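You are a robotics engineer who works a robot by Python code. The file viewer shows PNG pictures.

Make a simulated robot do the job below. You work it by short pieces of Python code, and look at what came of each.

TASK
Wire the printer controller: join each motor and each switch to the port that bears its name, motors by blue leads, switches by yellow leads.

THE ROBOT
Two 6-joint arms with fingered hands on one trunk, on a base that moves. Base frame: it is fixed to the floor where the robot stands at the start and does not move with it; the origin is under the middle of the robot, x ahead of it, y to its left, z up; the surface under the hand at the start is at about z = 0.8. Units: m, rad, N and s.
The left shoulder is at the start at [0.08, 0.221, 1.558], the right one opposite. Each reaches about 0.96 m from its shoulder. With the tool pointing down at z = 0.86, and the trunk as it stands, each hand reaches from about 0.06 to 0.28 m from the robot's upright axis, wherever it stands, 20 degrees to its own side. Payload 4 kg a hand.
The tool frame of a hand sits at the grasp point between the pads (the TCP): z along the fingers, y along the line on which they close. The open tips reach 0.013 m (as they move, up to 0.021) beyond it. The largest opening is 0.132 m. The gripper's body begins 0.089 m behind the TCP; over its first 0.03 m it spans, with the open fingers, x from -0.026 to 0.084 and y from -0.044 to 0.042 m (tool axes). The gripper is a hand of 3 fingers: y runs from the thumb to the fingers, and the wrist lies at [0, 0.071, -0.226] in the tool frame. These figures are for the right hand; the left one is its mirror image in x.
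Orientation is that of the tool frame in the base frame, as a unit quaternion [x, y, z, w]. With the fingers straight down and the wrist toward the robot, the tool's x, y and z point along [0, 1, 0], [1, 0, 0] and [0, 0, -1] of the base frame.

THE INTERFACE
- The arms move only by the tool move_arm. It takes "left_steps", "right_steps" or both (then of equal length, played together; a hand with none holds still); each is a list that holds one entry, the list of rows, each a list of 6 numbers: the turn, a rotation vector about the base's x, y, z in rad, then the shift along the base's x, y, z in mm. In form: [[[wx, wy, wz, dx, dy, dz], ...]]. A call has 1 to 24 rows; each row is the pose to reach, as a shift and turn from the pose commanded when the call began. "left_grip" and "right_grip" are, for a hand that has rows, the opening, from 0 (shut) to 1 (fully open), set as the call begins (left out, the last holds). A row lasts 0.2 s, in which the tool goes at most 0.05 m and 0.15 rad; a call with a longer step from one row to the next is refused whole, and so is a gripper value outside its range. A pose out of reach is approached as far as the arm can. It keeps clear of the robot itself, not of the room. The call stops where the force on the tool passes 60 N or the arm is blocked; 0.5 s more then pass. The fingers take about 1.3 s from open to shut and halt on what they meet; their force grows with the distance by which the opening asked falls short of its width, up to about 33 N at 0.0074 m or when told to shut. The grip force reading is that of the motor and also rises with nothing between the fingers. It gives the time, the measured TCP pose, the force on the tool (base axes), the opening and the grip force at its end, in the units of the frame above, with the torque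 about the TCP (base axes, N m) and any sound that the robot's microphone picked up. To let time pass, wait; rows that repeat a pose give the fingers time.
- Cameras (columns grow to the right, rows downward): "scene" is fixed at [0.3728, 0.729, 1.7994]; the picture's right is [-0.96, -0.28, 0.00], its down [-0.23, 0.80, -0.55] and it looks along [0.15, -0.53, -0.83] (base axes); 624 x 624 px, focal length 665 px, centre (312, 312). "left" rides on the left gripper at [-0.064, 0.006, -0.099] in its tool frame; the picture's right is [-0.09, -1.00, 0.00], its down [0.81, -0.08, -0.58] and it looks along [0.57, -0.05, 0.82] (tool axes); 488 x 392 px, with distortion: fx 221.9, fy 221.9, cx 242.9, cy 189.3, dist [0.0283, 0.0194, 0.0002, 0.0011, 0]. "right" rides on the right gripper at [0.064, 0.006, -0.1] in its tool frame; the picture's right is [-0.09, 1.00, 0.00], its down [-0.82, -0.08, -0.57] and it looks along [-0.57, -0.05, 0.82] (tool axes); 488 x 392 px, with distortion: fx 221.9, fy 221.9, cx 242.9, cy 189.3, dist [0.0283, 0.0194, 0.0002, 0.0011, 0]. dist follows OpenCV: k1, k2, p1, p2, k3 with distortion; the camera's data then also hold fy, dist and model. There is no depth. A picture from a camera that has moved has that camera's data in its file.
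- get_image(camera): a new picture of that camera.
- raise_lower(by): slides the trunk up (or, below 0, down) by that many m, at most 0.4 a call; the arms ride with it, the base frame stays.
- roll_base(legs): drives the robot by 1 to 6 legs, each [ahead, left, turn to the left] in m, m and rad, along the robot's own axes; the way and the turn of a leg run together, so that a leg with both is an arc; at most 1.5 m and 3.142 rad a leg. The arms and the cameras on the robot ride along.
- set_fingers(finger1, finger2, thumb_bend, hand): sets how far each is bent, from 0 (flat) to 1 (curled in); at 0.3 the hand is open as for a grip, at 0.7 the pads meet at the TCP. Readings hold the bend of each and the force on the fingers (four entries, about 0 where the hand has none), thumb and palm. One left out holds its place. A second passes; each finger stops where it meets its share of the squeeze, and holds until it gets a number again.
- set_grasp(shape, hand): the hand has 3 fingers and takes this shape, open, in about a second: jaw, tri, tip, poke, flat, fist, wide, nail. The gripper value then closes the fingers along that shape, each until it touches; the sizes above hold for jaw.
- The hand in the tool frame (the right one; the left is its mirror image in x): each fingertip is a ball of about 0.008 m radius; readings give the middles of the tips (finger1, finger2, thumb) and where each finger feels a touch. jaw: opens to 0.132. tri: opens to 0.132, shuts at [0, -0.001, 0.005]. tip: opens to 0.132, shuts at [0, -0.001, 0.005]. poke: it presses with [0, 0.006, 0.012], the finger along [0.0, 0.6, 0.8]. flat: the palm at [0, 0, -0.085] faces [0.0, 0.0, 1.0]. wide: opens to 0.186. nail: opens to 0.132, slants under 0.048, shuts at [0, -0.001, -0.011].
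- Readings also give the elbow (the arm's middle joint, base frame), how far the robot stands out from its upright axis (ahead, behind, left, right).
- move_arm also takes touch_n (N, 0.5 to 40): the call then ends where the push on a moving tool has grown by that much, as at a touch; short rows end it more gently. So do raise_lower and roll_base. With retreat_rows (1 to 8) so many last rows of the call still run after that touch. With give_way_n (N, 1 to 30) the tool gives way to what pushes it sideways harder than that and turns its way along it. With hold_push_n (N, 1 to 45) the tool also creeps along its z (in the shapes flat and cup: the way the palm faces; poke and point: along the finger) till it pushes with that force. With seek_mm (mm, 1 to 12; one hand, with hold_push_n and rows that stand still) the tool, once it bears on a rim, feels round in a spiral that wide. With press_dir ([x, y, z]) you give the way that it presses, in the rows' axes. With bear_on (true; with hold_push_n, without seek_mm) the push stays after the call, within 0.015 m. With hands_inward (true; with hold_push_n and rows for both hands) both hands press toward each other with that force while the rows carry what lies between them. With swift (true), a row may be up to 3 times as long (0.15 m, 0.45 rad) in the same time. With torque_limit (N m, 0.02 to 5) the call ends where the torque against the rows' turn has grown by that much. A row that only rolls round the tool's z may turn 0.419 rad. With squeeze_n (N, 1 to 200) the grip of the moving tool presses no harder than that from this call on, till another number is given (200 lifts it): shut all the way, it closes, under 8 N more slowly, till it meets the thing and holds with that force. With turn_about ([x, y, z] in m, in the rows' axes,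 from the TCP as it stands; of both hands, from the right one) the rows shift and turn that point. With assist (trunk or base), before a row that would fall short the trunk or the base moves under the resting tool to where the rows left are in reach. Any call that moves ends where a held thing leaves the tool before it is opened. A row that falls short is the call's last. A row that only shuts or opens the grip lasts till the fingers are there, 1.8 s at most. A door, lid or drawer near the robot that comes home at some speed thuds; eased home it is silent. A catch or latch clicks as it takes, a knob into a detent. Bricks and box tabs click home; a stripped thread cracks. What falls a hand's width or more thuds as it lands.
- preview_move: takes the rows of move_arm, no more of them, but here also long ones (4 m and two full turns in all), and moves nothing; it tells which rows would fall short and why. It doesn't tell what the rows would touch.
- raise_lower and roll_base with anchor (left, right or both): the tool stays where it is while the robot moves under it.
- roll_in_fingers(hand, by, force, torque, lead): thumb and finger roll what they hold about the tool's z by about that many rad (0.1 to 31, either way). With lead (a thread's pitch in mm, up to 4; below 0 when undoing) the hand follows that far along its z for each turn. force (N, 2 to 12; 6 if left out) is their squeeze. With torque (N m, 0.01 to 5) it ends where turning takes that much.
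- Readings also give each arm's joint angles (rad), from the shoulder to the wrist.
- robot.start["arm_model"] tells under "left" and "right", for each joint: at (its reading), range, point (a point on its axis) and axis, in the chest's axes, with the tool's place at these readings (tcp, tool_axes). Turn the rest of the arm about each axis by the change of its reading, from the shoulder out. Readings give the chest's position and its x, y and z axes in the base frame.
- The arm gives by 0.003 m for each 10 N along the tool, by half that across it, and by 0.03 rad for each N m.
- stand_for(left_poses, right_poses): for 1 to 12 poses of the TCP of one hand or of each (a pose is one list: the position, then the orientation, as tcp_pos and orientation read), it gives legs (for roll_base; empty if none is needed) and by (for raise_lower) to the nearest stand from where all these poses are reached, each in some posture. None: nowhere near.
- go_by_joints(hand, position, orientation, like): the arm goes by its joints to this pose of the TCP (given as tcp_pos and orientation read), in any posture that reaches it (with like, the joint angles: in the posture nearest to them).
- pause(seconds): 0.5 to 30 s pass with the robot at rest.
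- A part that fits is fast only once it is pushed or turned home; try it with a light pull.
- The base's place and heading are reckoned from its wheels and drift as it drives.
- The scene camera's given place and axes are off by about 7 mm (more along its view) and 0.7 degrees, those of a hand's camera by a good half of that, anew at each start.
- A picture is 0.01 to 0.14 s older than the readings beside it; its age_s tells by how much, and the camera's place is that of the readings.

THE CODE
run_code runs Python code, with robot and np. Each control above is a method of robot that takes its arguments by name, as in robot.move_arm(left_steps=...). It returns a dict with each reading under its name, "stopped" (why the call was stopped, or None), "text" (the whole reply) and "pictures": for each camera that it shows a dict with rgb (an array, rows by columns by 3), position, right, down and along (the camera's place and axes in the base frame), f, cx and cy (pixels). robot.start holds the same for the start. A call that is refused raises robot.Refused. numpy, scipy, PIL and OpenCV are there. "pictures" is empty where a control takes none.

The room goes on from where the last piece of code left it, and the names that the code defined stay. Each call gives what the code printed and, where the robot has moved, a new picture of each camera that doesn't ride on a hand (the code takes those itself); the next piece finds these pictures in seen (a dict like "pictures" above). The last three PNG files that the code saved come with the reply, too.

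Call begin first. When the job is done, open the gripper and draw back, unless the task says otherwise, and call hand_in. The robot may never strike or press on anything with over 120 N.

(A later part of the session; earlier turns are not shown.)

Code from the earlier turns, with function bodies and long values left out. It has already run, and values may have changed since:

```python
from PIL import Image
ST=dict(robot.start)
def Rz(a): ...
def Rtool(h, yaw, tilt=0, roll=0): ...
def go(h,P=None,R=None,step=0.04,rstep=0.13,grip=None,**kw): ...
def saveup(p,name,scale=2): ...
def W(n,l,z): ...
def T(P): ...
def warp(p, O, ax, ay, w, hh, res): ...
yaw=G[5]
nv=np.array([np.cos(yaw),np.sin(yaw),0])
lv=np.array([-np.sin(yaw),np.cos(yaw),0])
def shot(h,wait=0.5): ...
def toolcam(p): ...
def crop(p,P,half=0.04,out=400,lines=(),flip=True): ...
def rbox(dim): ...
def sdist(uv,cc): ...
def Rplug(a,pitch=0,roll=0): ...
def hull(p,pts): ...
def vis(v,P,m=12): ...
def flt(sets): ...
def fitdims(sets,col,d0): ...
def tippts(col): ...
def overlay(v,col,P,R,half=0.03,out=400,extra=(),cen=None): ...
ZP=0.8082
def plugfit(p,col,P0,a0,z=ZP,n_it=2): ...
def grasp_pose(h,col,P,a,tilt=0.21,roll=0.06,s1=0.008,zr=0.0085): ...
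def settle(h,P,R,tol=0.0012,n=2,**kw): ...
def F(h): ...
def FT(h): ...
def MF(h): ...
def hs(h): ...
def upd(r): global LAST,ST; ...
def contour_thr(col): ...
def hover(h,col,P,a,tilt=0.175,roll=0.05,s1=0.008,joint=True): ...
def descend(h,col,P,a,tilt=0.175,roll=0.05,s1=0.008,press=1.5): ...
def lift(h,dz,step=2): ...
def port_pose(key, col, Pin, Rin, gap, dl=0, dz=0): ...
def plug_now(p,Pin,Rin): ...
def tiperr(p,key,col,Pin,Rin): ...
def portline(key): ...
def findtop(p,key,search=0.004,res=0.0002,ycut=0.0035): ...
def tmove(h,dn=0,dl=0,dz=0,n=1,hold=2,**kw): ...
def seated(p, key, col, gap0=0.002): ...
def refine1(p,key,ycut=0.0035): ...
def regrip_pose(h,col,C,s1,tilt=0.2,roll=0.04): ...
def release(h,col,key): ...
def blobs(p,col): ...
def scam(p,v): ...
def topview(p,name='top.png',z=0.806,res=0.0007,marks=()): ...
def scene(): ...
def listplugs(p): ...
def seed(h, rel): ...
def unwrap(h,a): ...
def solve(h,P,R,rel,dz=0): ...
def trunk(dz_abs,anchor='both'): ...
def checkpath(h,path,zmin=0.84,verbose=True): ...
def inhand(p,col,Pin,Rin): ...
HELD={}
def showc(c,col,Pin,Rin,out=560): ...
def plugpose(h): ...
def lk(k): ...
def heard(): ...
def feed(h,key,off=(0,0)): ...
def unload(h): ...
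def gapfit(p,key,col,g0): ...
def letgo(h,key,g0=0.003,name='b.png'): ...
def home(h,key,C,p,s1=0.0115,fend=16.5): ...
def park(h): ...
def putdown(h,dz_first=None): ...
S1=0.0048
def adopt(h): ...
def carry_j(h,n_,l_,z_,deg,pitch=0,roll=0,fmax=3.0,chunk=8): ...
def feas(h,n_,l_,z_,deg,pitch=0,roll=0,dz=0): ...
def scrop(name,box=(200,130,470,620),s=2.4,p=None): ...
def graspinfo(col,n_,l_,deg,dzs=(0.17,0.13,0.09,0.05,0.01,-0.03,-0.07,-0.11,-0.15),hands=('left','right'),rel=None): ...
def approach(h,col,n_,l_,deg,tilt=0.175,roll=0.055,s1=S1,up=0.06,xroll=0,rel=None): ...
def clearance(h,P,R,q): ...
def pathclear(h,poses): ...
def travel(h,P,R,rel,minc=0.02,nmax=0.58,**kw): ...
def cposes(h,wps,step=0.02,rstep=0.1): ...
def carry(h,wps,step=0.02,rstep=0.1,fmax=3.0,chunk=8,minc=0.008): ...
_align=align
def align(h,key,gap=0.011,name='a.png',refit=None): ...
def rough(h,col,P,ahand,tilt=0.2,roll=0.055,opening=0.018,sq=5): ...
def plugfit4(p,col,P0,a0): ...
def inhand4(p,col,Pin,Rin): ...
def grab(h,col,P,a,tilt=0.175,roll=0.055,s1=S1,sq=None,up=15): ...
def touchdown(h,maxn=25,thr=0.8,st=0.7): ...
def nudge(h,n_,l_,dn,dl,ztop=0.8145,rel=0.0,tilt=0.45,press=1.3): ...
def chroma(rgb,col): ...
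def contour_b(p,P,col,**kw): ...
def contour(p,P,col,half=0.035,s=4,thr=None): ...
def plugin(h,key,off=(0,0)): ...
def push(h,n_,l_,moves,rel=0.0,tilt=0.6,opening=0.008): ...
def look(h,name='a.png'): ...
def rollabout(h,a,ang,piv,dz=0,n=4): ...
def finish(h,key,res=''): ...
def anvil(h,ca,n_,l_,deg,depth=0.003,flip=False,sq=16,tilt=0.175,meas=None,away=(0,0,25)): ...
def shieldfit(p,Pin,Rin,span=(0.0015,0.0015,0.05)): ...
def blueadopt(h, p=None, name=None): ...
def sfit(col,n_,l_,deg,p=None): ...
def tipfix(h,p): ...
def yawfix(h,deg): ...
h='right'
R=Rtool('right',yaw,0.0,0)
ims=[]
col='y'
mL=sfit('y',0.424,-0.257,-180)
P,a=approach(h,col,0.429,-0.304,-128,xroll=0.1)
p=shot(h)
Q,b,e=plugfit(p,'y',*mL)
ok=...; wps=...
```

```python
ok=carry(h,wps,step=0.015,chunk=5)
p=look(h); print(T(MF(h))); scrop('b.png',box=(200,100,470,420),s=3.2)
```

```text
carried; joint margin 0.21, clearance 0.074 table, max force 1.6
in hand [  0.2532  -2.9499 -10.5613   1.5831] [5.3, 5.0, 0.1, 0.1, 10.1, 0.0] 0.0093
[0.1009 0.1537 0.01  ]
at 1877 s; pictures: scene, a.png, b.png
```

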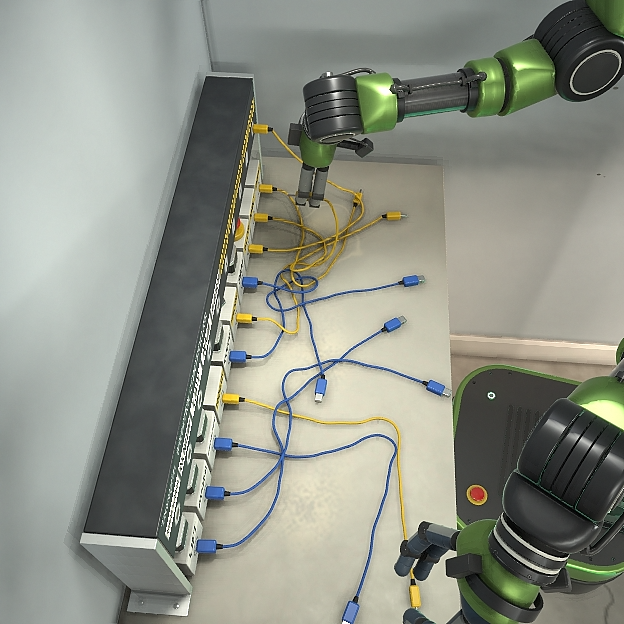

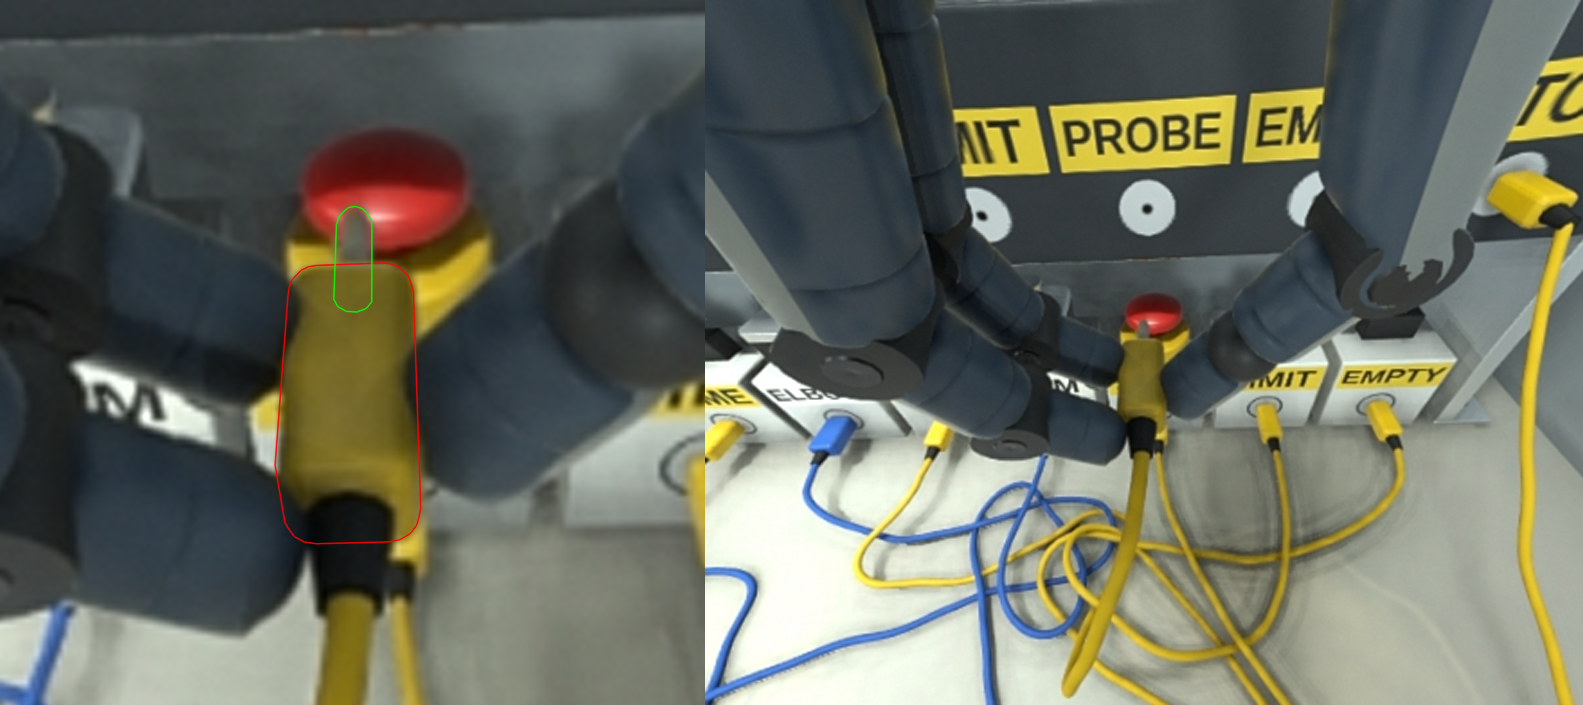

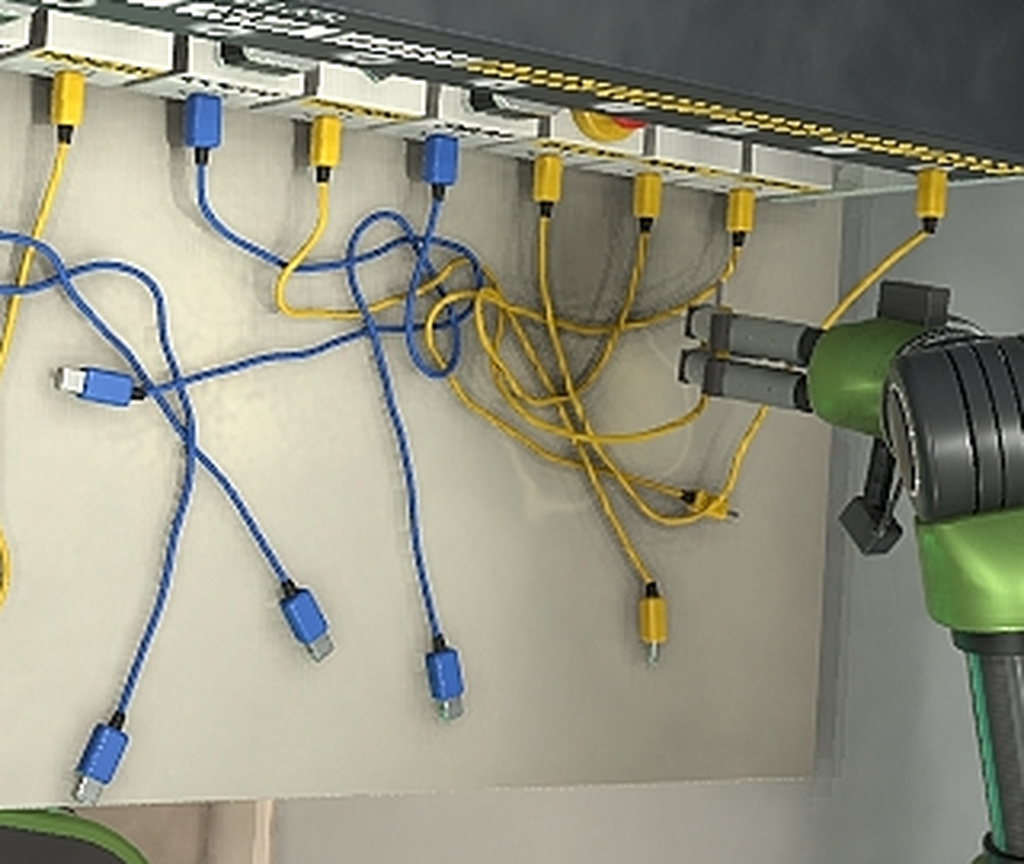

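```python
cur=ST['chest position'][2]-1.41
print([(d,feas(h,0.684,-0.137,0.979,0,dz=d-cur),feas(h,0.6,-0.137,0.979,0,dz=d-cur)) for d in (0.15,0.12,0.09,0.06)])
trunk(0.09,anchor='right')
ok=carry(h,[(0.64,-0.137,0.98,0,0,0)],step=0.012)
key=('U',7); p=align(h,key); print(T(MF(h)))
```

```text
[(0.15, np.float64(0.24), np.float64(0.43)), (0.12, np.float64(0.43), np.float64(0.36)), (0.09, np.float64(0.47), np.float64(0.29)), (0.06, np.float64(0.39), np.float64(0.23))]
carried; joint margin 0.30, clearance 0.044 panel, max force 0.5
in-hand fit [-0.29 -0.42  2.04  0.21] at pick [0.   0.   0.   0.23]
tip [-10.0664   0.2034  -0.9222] [ 2.0016 -0.2609  0.1939] 0.965053 [-0.0002 -0.0005 -0.0004]
[ 0.4508 -0.2499 -0.08  ]
at 1883 s; pictures: scene, a.png
```

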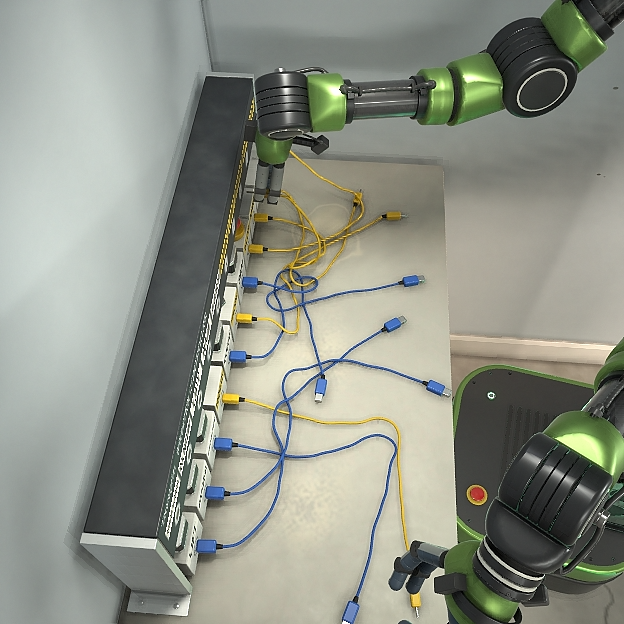

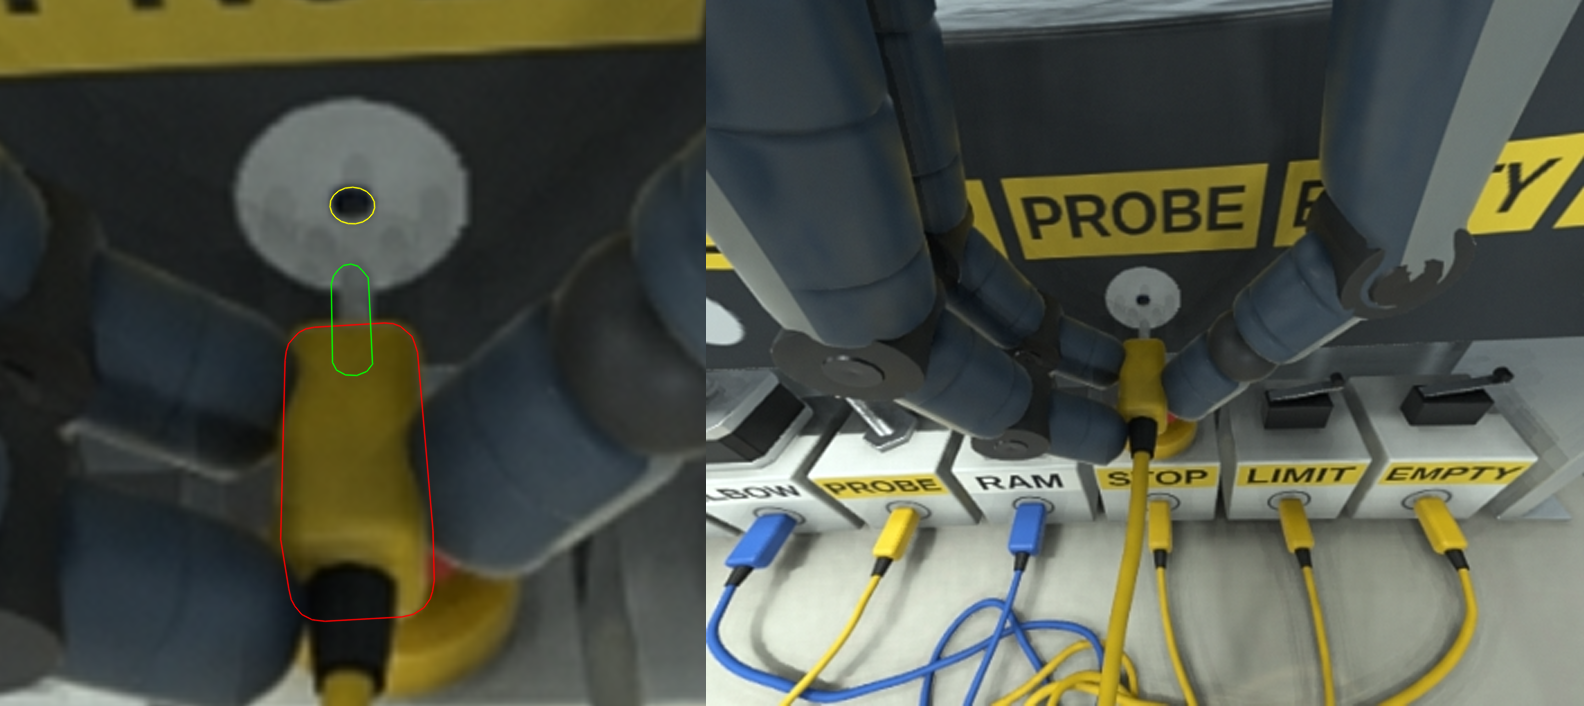

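```python
adopt(h); H=HELD[h]
Image.fromarray(overlay(toolcam(p),col,H['Pin'],H['Rin'],out=700,half=0.035)).save('a.png')
r=plugin(h,key); print(r)
```

```text
tip [-8.8 -1.6 -0.7] [-0.1  0.3  0.1] 0.97033024
tip [-4.9  0.4 -0.6] 0.94986844
>>> heard: snap
snap -1:-0.1 0:0.4 1:0.2 2:0.5 3:1.4 4:2.8 5:2.9 6:3.4 7:3.5 8:2.9 9:3.1 10:4.3 11:5.9 12:7.0 13:7.8 14:9.8 15:10.4 16:11.0 17:9.3 18:9.4 19:10.5 20:13.8 tcp n 0.6798 [9.3, 8.8, 0.0, 0.0, 15.8, 0.0]
in hand now [-2.8 -0.1 -0.1  0.4]
gap,lat [0.6 0.2] 0.23 0.9498744
regrip corr [-0.3 -1.3  1.1]
[8.1, 8.5, 0.1, 0.0, 20.0, 0.0] [ 0.  -1.5  0.1]
NO SNAP 0.7(-2.9,0.2) 3.2(-2.2,0.2) 5.5(-3.0,0.4) 8.0(-3.0,-0.1) 10.4(-3.0,0.1) 12.9(-3.0,0.1) 14.8(-2.4,-0.4) 16.5(-2.2,-0.0) 17.6(-2.1,0.2) tcp n 0.6732 [9.5, 10.4, 0.0, 0.1, 22.0, 0.1]
gap,lat [0.5 0.6] 0.24 0.94756776
True
at 1926 s; pictures: scene, a.png, b.png
```

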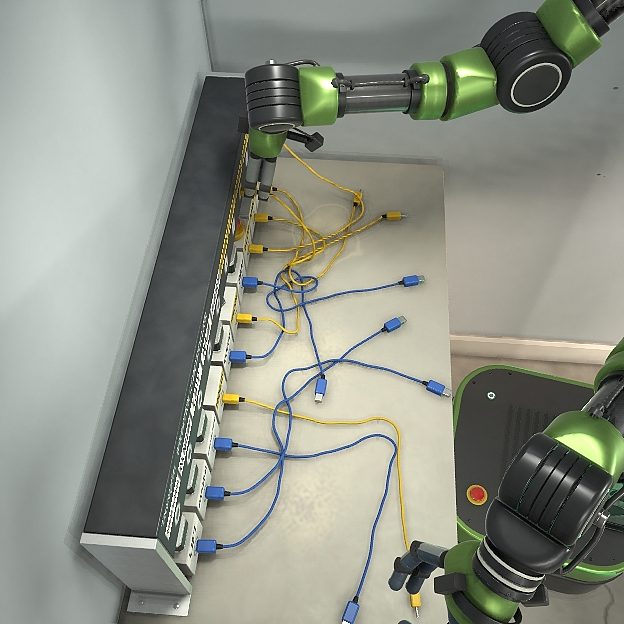

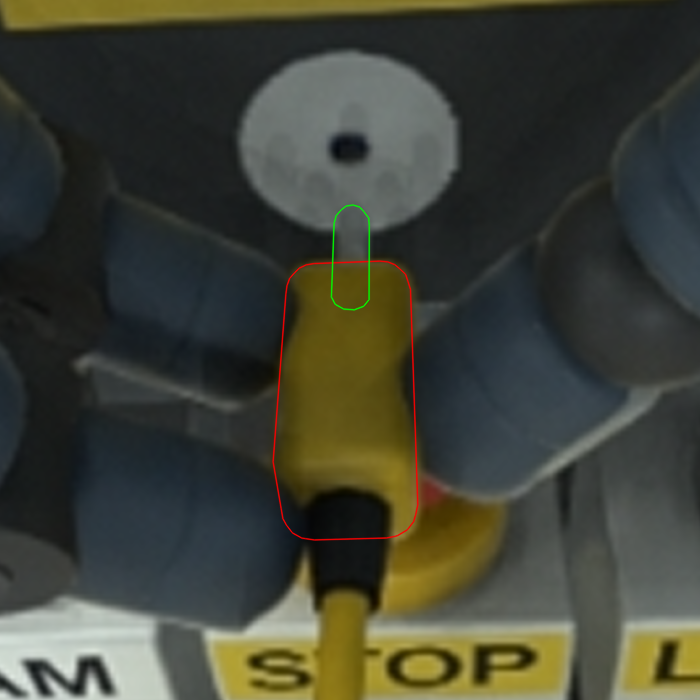

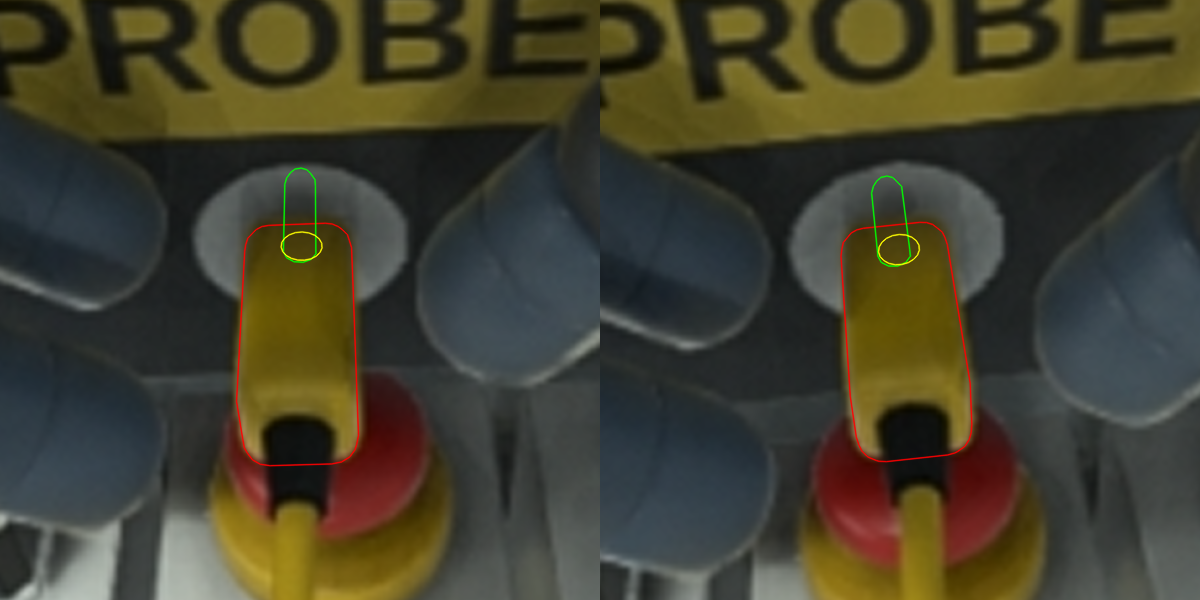

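```python
tmove(h,-25,0,25,n=3,hold=0); tmove(h,-70,-10,20,n=4,hold=0)
trunk(0.14,anchor=None)
travel(h,W(0.40,-0.30,1.12),Rtool('right',yaw+0.0,0.7),0.0)
sc=scene(); topview(sc); listplugs(sc)
```

```text
b [[0.392, -0.098], [0.688, -0.071], [0.424, 0.0], [0.687, 0.086], [0.541, 0.131], [0.351, 0.119], [0.688, 0.245], [0.687, 0.324], [0.687, 0.403], [0.474, 0.474]]
y [[0.686, -0.305], [0.499, -0.297], [0.427, -0.254], [0.688, -0.229], [0.607, -0.222], [0.596, -0.205], [0.58, -0.173], [0.688, -0.15], [0.603, -0.129], [0.688, 0.008], [0.688, 0.166], [0.386, 0.446]]
at 1932 s; pictures: scene, top.png
```

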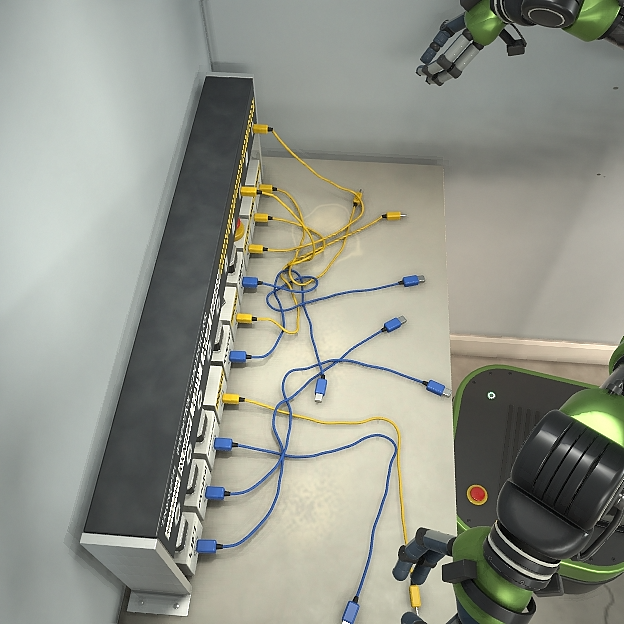

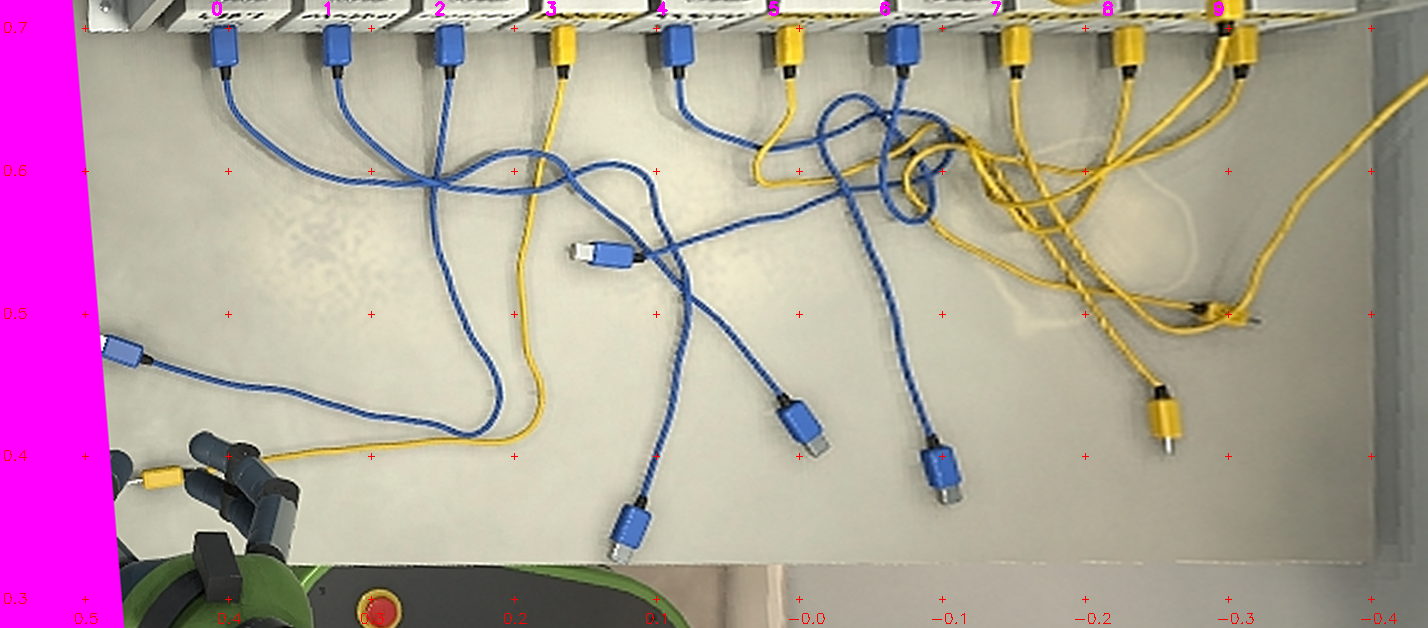

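```python
mR=sfit('b',0.392,-0.098,-165); sfit('y',0.427,-0.254,-172)
P,a=approach(h,col,0.427,-0.255,-170)
p=shot(h); Q,b,e=plugfit(p,'b',*mR); print(T(Q),np.degrees(b-yaw),e)
```

```text
scene fit [ 0.3918 -0.0977] -163.0 0.25
scene fit [ 0.4271 -0.2539] -172.8 0.26
plug [ 0.4267 -0.2559  0.8082] -172.7 0.12
plug [ 0.427  -0.2553  0.8082] -172.88457823205235 0.09451103404084904
[ 0.3939 -0.0994  0.8082] -165.04430913177765 0.0937577239972569
at 1942 s; pictures: scene, a.png
```

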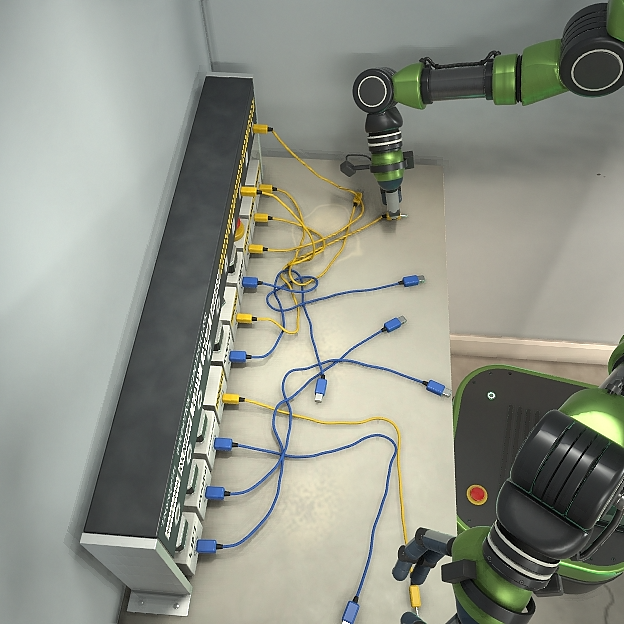

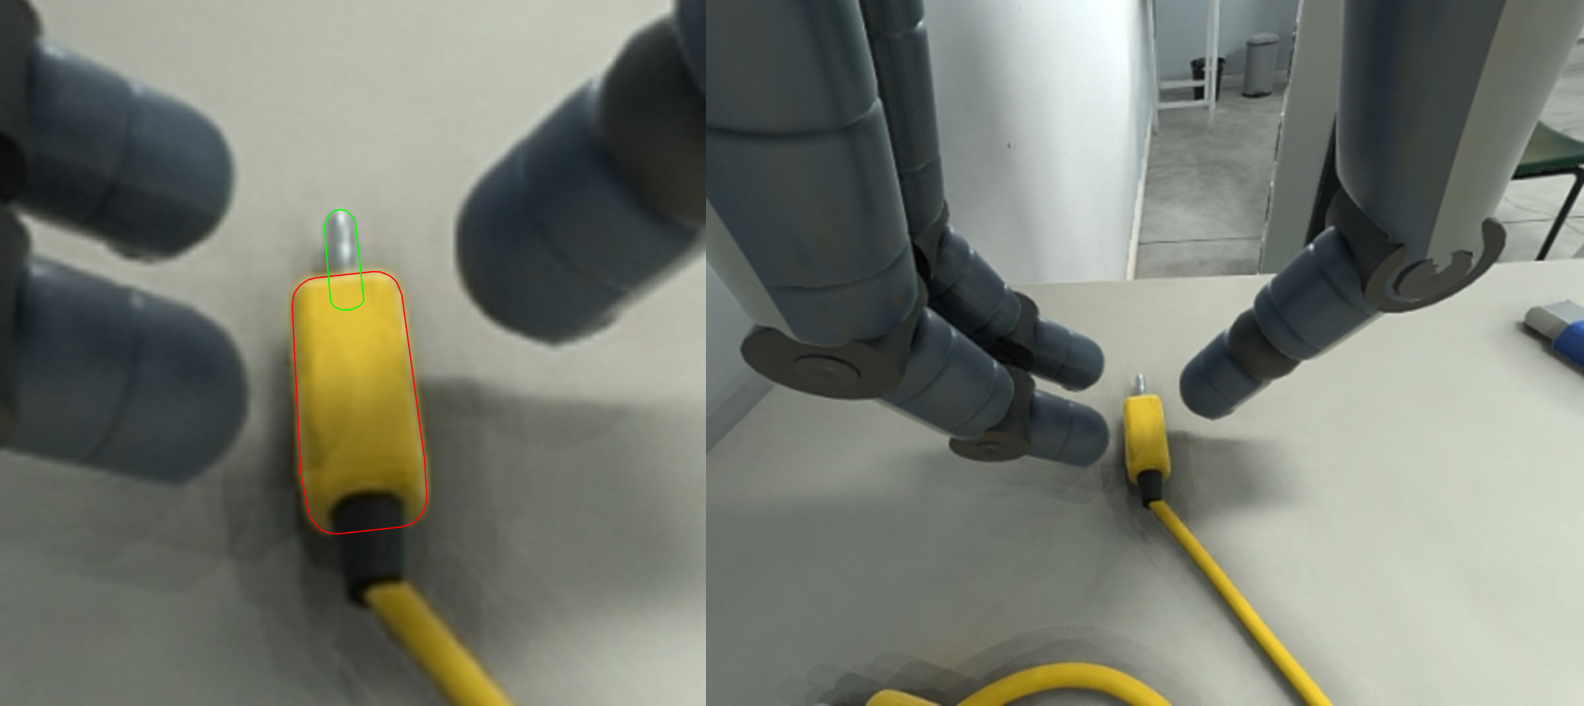

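```python
ok=grab(h,col,P,a,up=20,s1=S1-0.001)
if ok:
    adopt(h)
    ok=carry(h,[(0.405,-0.18,0.838,-168,0,0),(0.385,-0.14,0.845,-165,0,0)])
    ok=anvil(h,'b',0.392,-0.098,-164,away=(10,-25,8),depth=0.0025)
```

```text
down: z-err -0.2 [0.1, 0.0, 0.0, 0.1, 1.8, 0.1] [None, None, [0.005, -0.0197, 0.015]]
Pin [-1.974  -0.2052  8.7097] off [ 1.0032  1.0568 -0.0687] dyaw -0.1 pitch -0.0 0.25
Pin [-1.3744 -0.5966  8.4705] pitch 0.0 [0.0, 0.0, 0.0, 0.0, 3.2, 0.0]
0.0102 [3.5, 3.5, 0.1, 0.0, 7.1, 0.1] [[0.0115, 0.0055, 0.0046], [-0.0112, 0.006, 0.005], [-0.0001, -0.0066, 0.0038]]
moved in hand [ 0.166  -0.7276 -0.8405 -0.6842  0.2732]
carried; joint margin 0.37, clearance 0.055 wall, max force 0.7
anvil [ 0.3921 -0.0977  0.8082] -163.5 0.11
0.8:-0.5 0.6:-0.3 -0.1:2.4 -0.4:3.4 -1.5:3.4 -1.8:3.8 -3.0:3.7 [2.0, 1.7, 0.0, 0.1, 4.0, 0.1] [[0.0109, 0.0047, 0.0043], [-0.0114, 0.0059, 0.0047], [0.0005, -0.0065, 0.0044]]
Pin [-2.3114 -1.1362  5.8676] was [-1.6263 -1.3229  8.4694] fz 2.07
0.0098 [5.8, 5.5, 0.0, 0.0, 11.2, 0.0] [[0.0116, 0.0054, 0.0053], [-0.0125, 0.0061, 0.0038], [0.0002, -0.0072, 0.0043]]
fit4 [-0.1567  0.0272 -0.1813 -0.1679  0.2868]
fit [-0.1368  0.0268 -0.1446  0.2971]
at 1972 s; pictures: scene, b.png, c.png
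```

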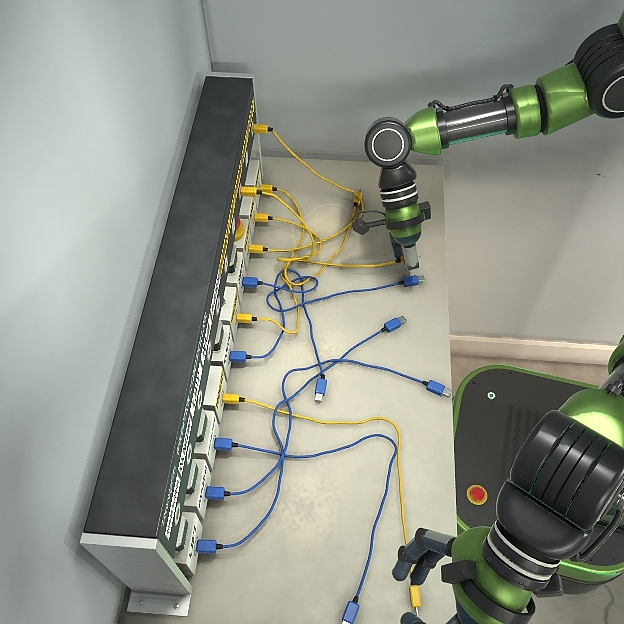

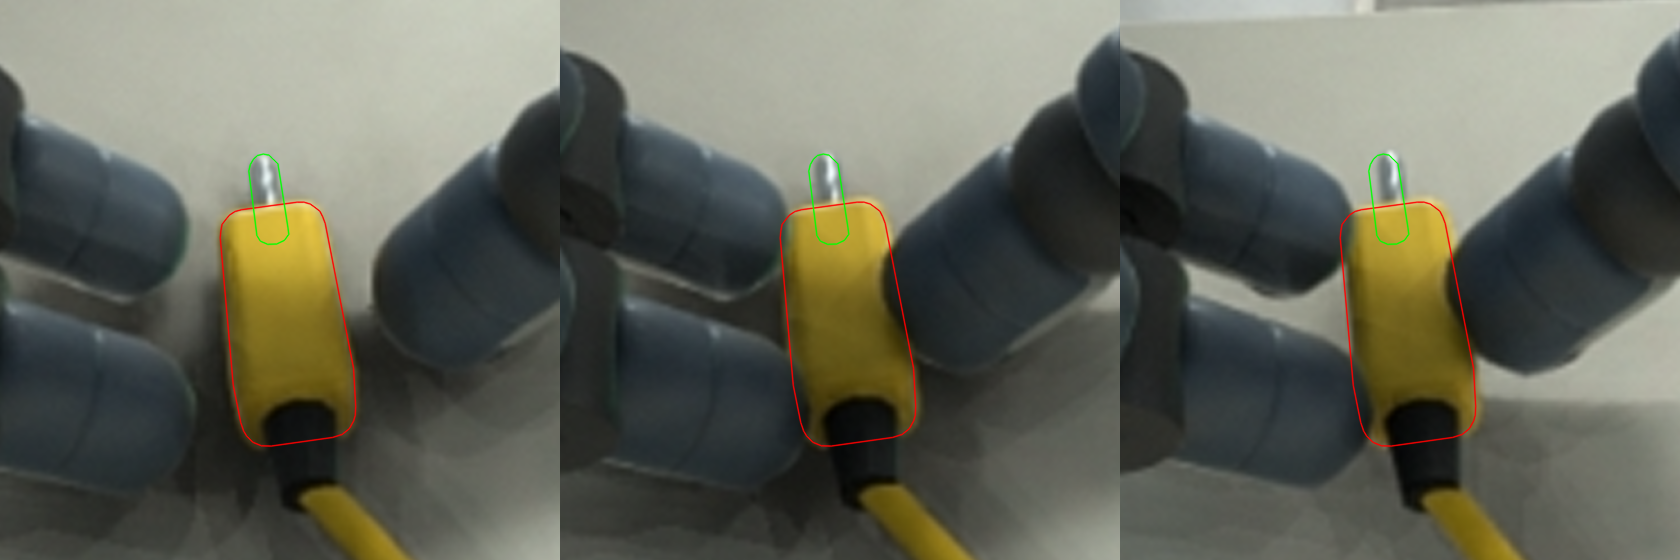

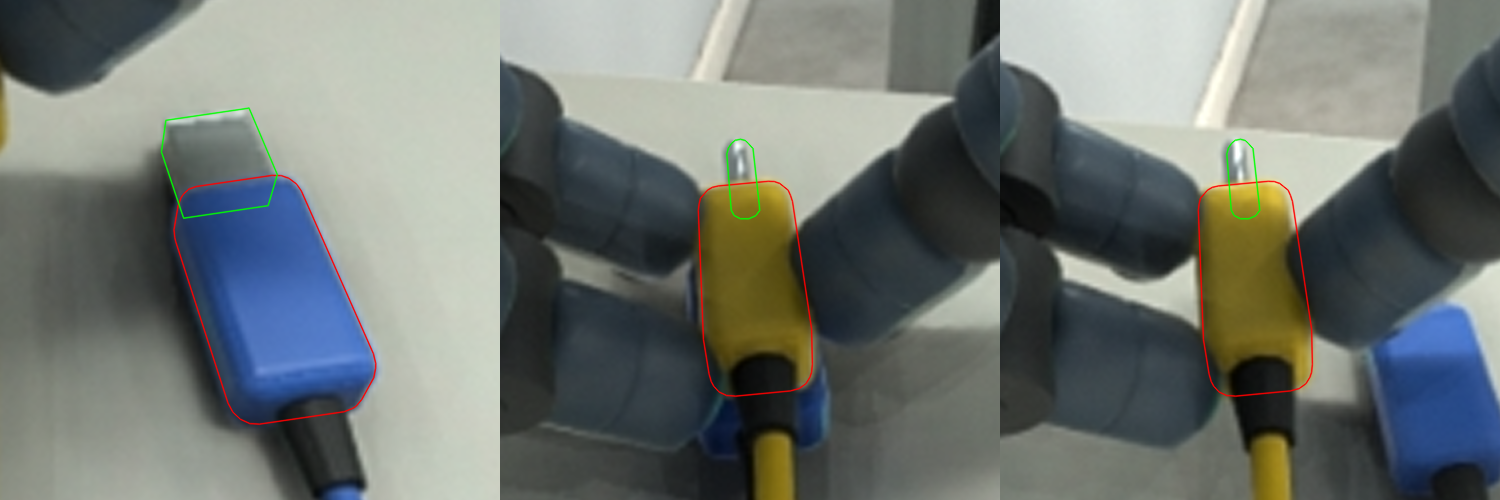

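```python
trunk(0.165,anchor='right')
wps=[(0.41,-0.09,0.875,-150,0,15),(0.445,-0.06,0.915,-100,0,28),(0.50,-0.05,0.95,-50,0,24),(0.55,-0.052,0.97,-10,0,6),(0.58,-0.059,0.978,0,0,0)]
print([feas(h,*w) for w in wps])
cur=ST['chest position'][2]-1.41
print([(d,feas(h,0.684,-0.059,0.979,0,dz=d-cur),feas(h,0.58,-0.059,0.979,0,dz=d-cur)) for d in (0.12,0.09,0.06,0.03)])
ok=carry(h,wps,step=0.015,chunk=5)
p=look(h); print(T(MF(h))); scrop('b.png',box=(200,100,470,420),s=3.2)
```

```text
[np.float64(0.42), np.float64(0.28), np.float64(0.21), np.float64(0.26), np.float64(0.35)]
[(0.12, None, np.float64(0.24)), (0.09, np.float64(0.22), np.float64(0.17)), (0.06, np.float64(0.37), np.float64(0.11)), (0.03, np.float64(0.29), np.float64(0.05))]
carried; joint margin 0.19, clearance 0.076 table, max force 1.1
in hand [-0.2106  0.0635  4.761   0.5569] [6.4, 5.2, 0.0, 0.1, 11.6, 0.1] 0.0099
[-0.0884  0.017  -0.2   ]
at 1984 s; pictures: scene, a.png, b.png
```

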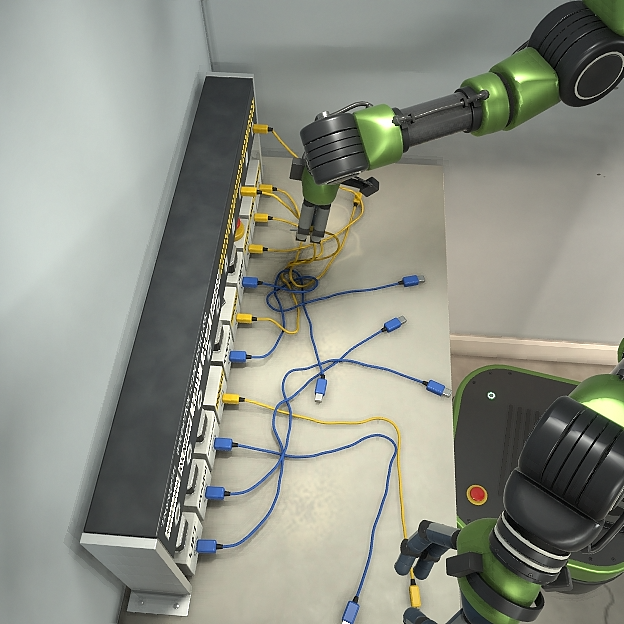

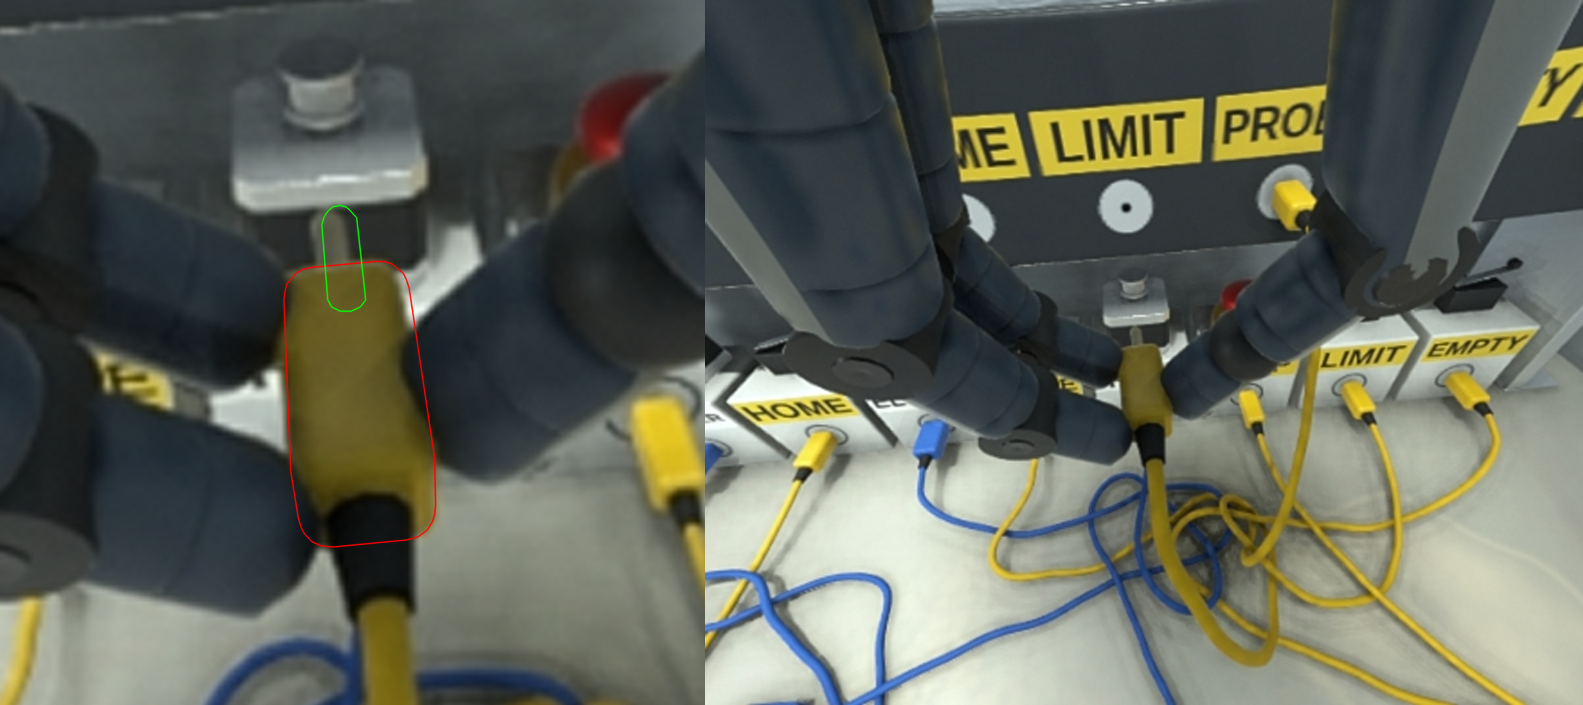

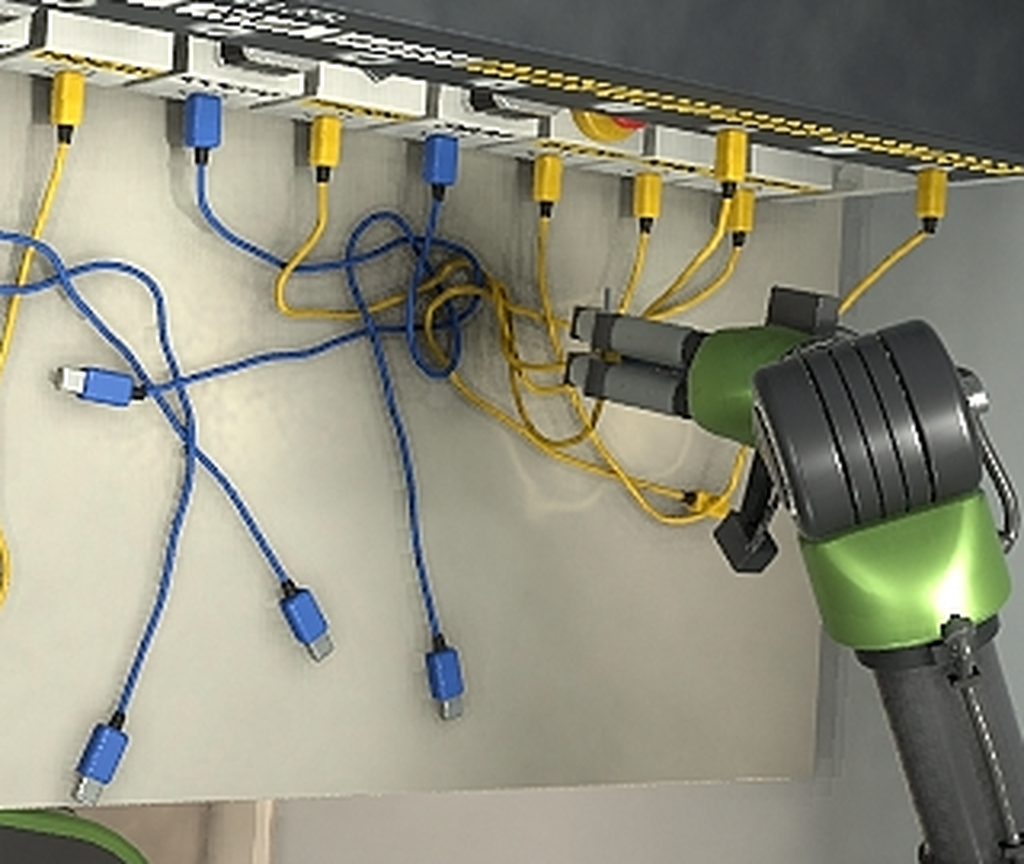

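```python
ok=carry(h,[(0.61,-0.059,0.98,0,0,0)],step=0.012)
trunk(0.06,anchor='right')
ok=carry(h,[(0.64,-0.059,0.98,0,0,0)],step=0.012)
key=('U',6); p=_align(h,key); print(T(MF(h)))
```

```text
carried; joint margin 0.37, clearance 0.071 panel, max force 0.8
carried; joint margin 0.19, clearance 0.041 panel, max force 1.4
in-hand fit [-0.12 -0.11  0.28  0.32] at pick [-0.  -0.  -0.   0.3]
tip [-11.2909   0.5892  -0.795 ] [ 0.0414  0.294  -0.4069] 0.9723344 [0.0002 0.0001 0.0003]
[ 0.1216 -0.0031 -0.25  ]
at 1992 s; pictures: scene, a.png
```

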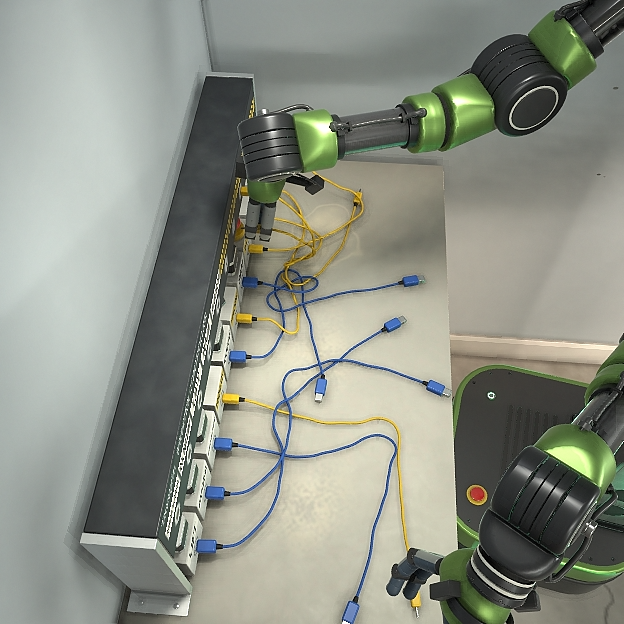

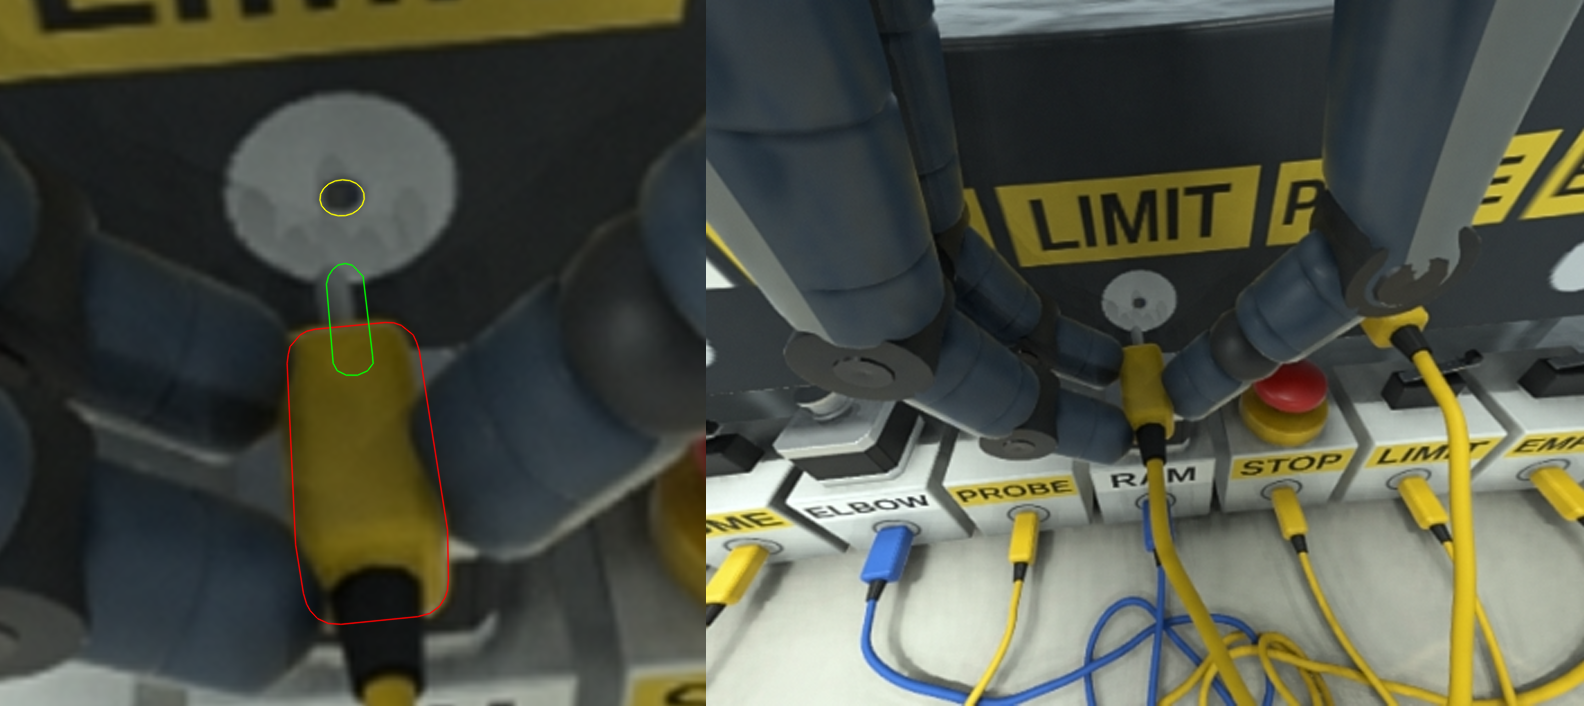

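```python
H=HELD[h]; H['Pin']=H['Pin']+H['Rin']@[0,0.0004,0]; H['Rin']=H['Rin']@Rz(np.radians(1.2))
Image.fromarray(overlay(toolcam(p),col,H['Pin'],H['Rin'],out=700,half=0.035)).save('a.png')
r=plugin(h,key); print(r)
```

```text
tip [-6.9  0.1  0.6] [ 0.2 -0.2  0.3] 0.9625603
tip [-6.2 -0.3 -0.5] 0.9600864
deep -1:0.4 0:-0.5 1:-0.3 2:0.4 3:1.2 4:2.3 5:3.2 6:4.1 7:3.7 8:3.6 9:4.1 10:4.8 11:6.6 12:7.8 13:8.2 14:9.5(0.6,1.8) 15:11.4(0.6,1.6) 16:11.3(0.9,1.5) tcp n 0.6798 [7.7, 11.3, 0.1, 0.0, 15.5, 0.0]
in hand now [-1.6 -0.3 -3.7  0.5]
gap,lat [ 3.2 -0.1] 0.33 0.9079849
regrip corr [0.2 1.1 0.7]
[7.6, 8.4, 0.0, 0.1, 19.5, 0.0] [ 0.1 -1.   0.1]
>>> heard: snap
snap 0.8 4.8 7.1 8.9 10.1* 9.1 10.2 13.0 13.4(-1.8,0.9) 15.9 18.2 tcp n 0.6736 [8.7, 10.0, 0.1, 0.0, 21.4, 0.0]
gap,lat [1.  0.7] 0.22 0.91226757
True
at 2033 s; pictures: scene, a.png, b.png
```

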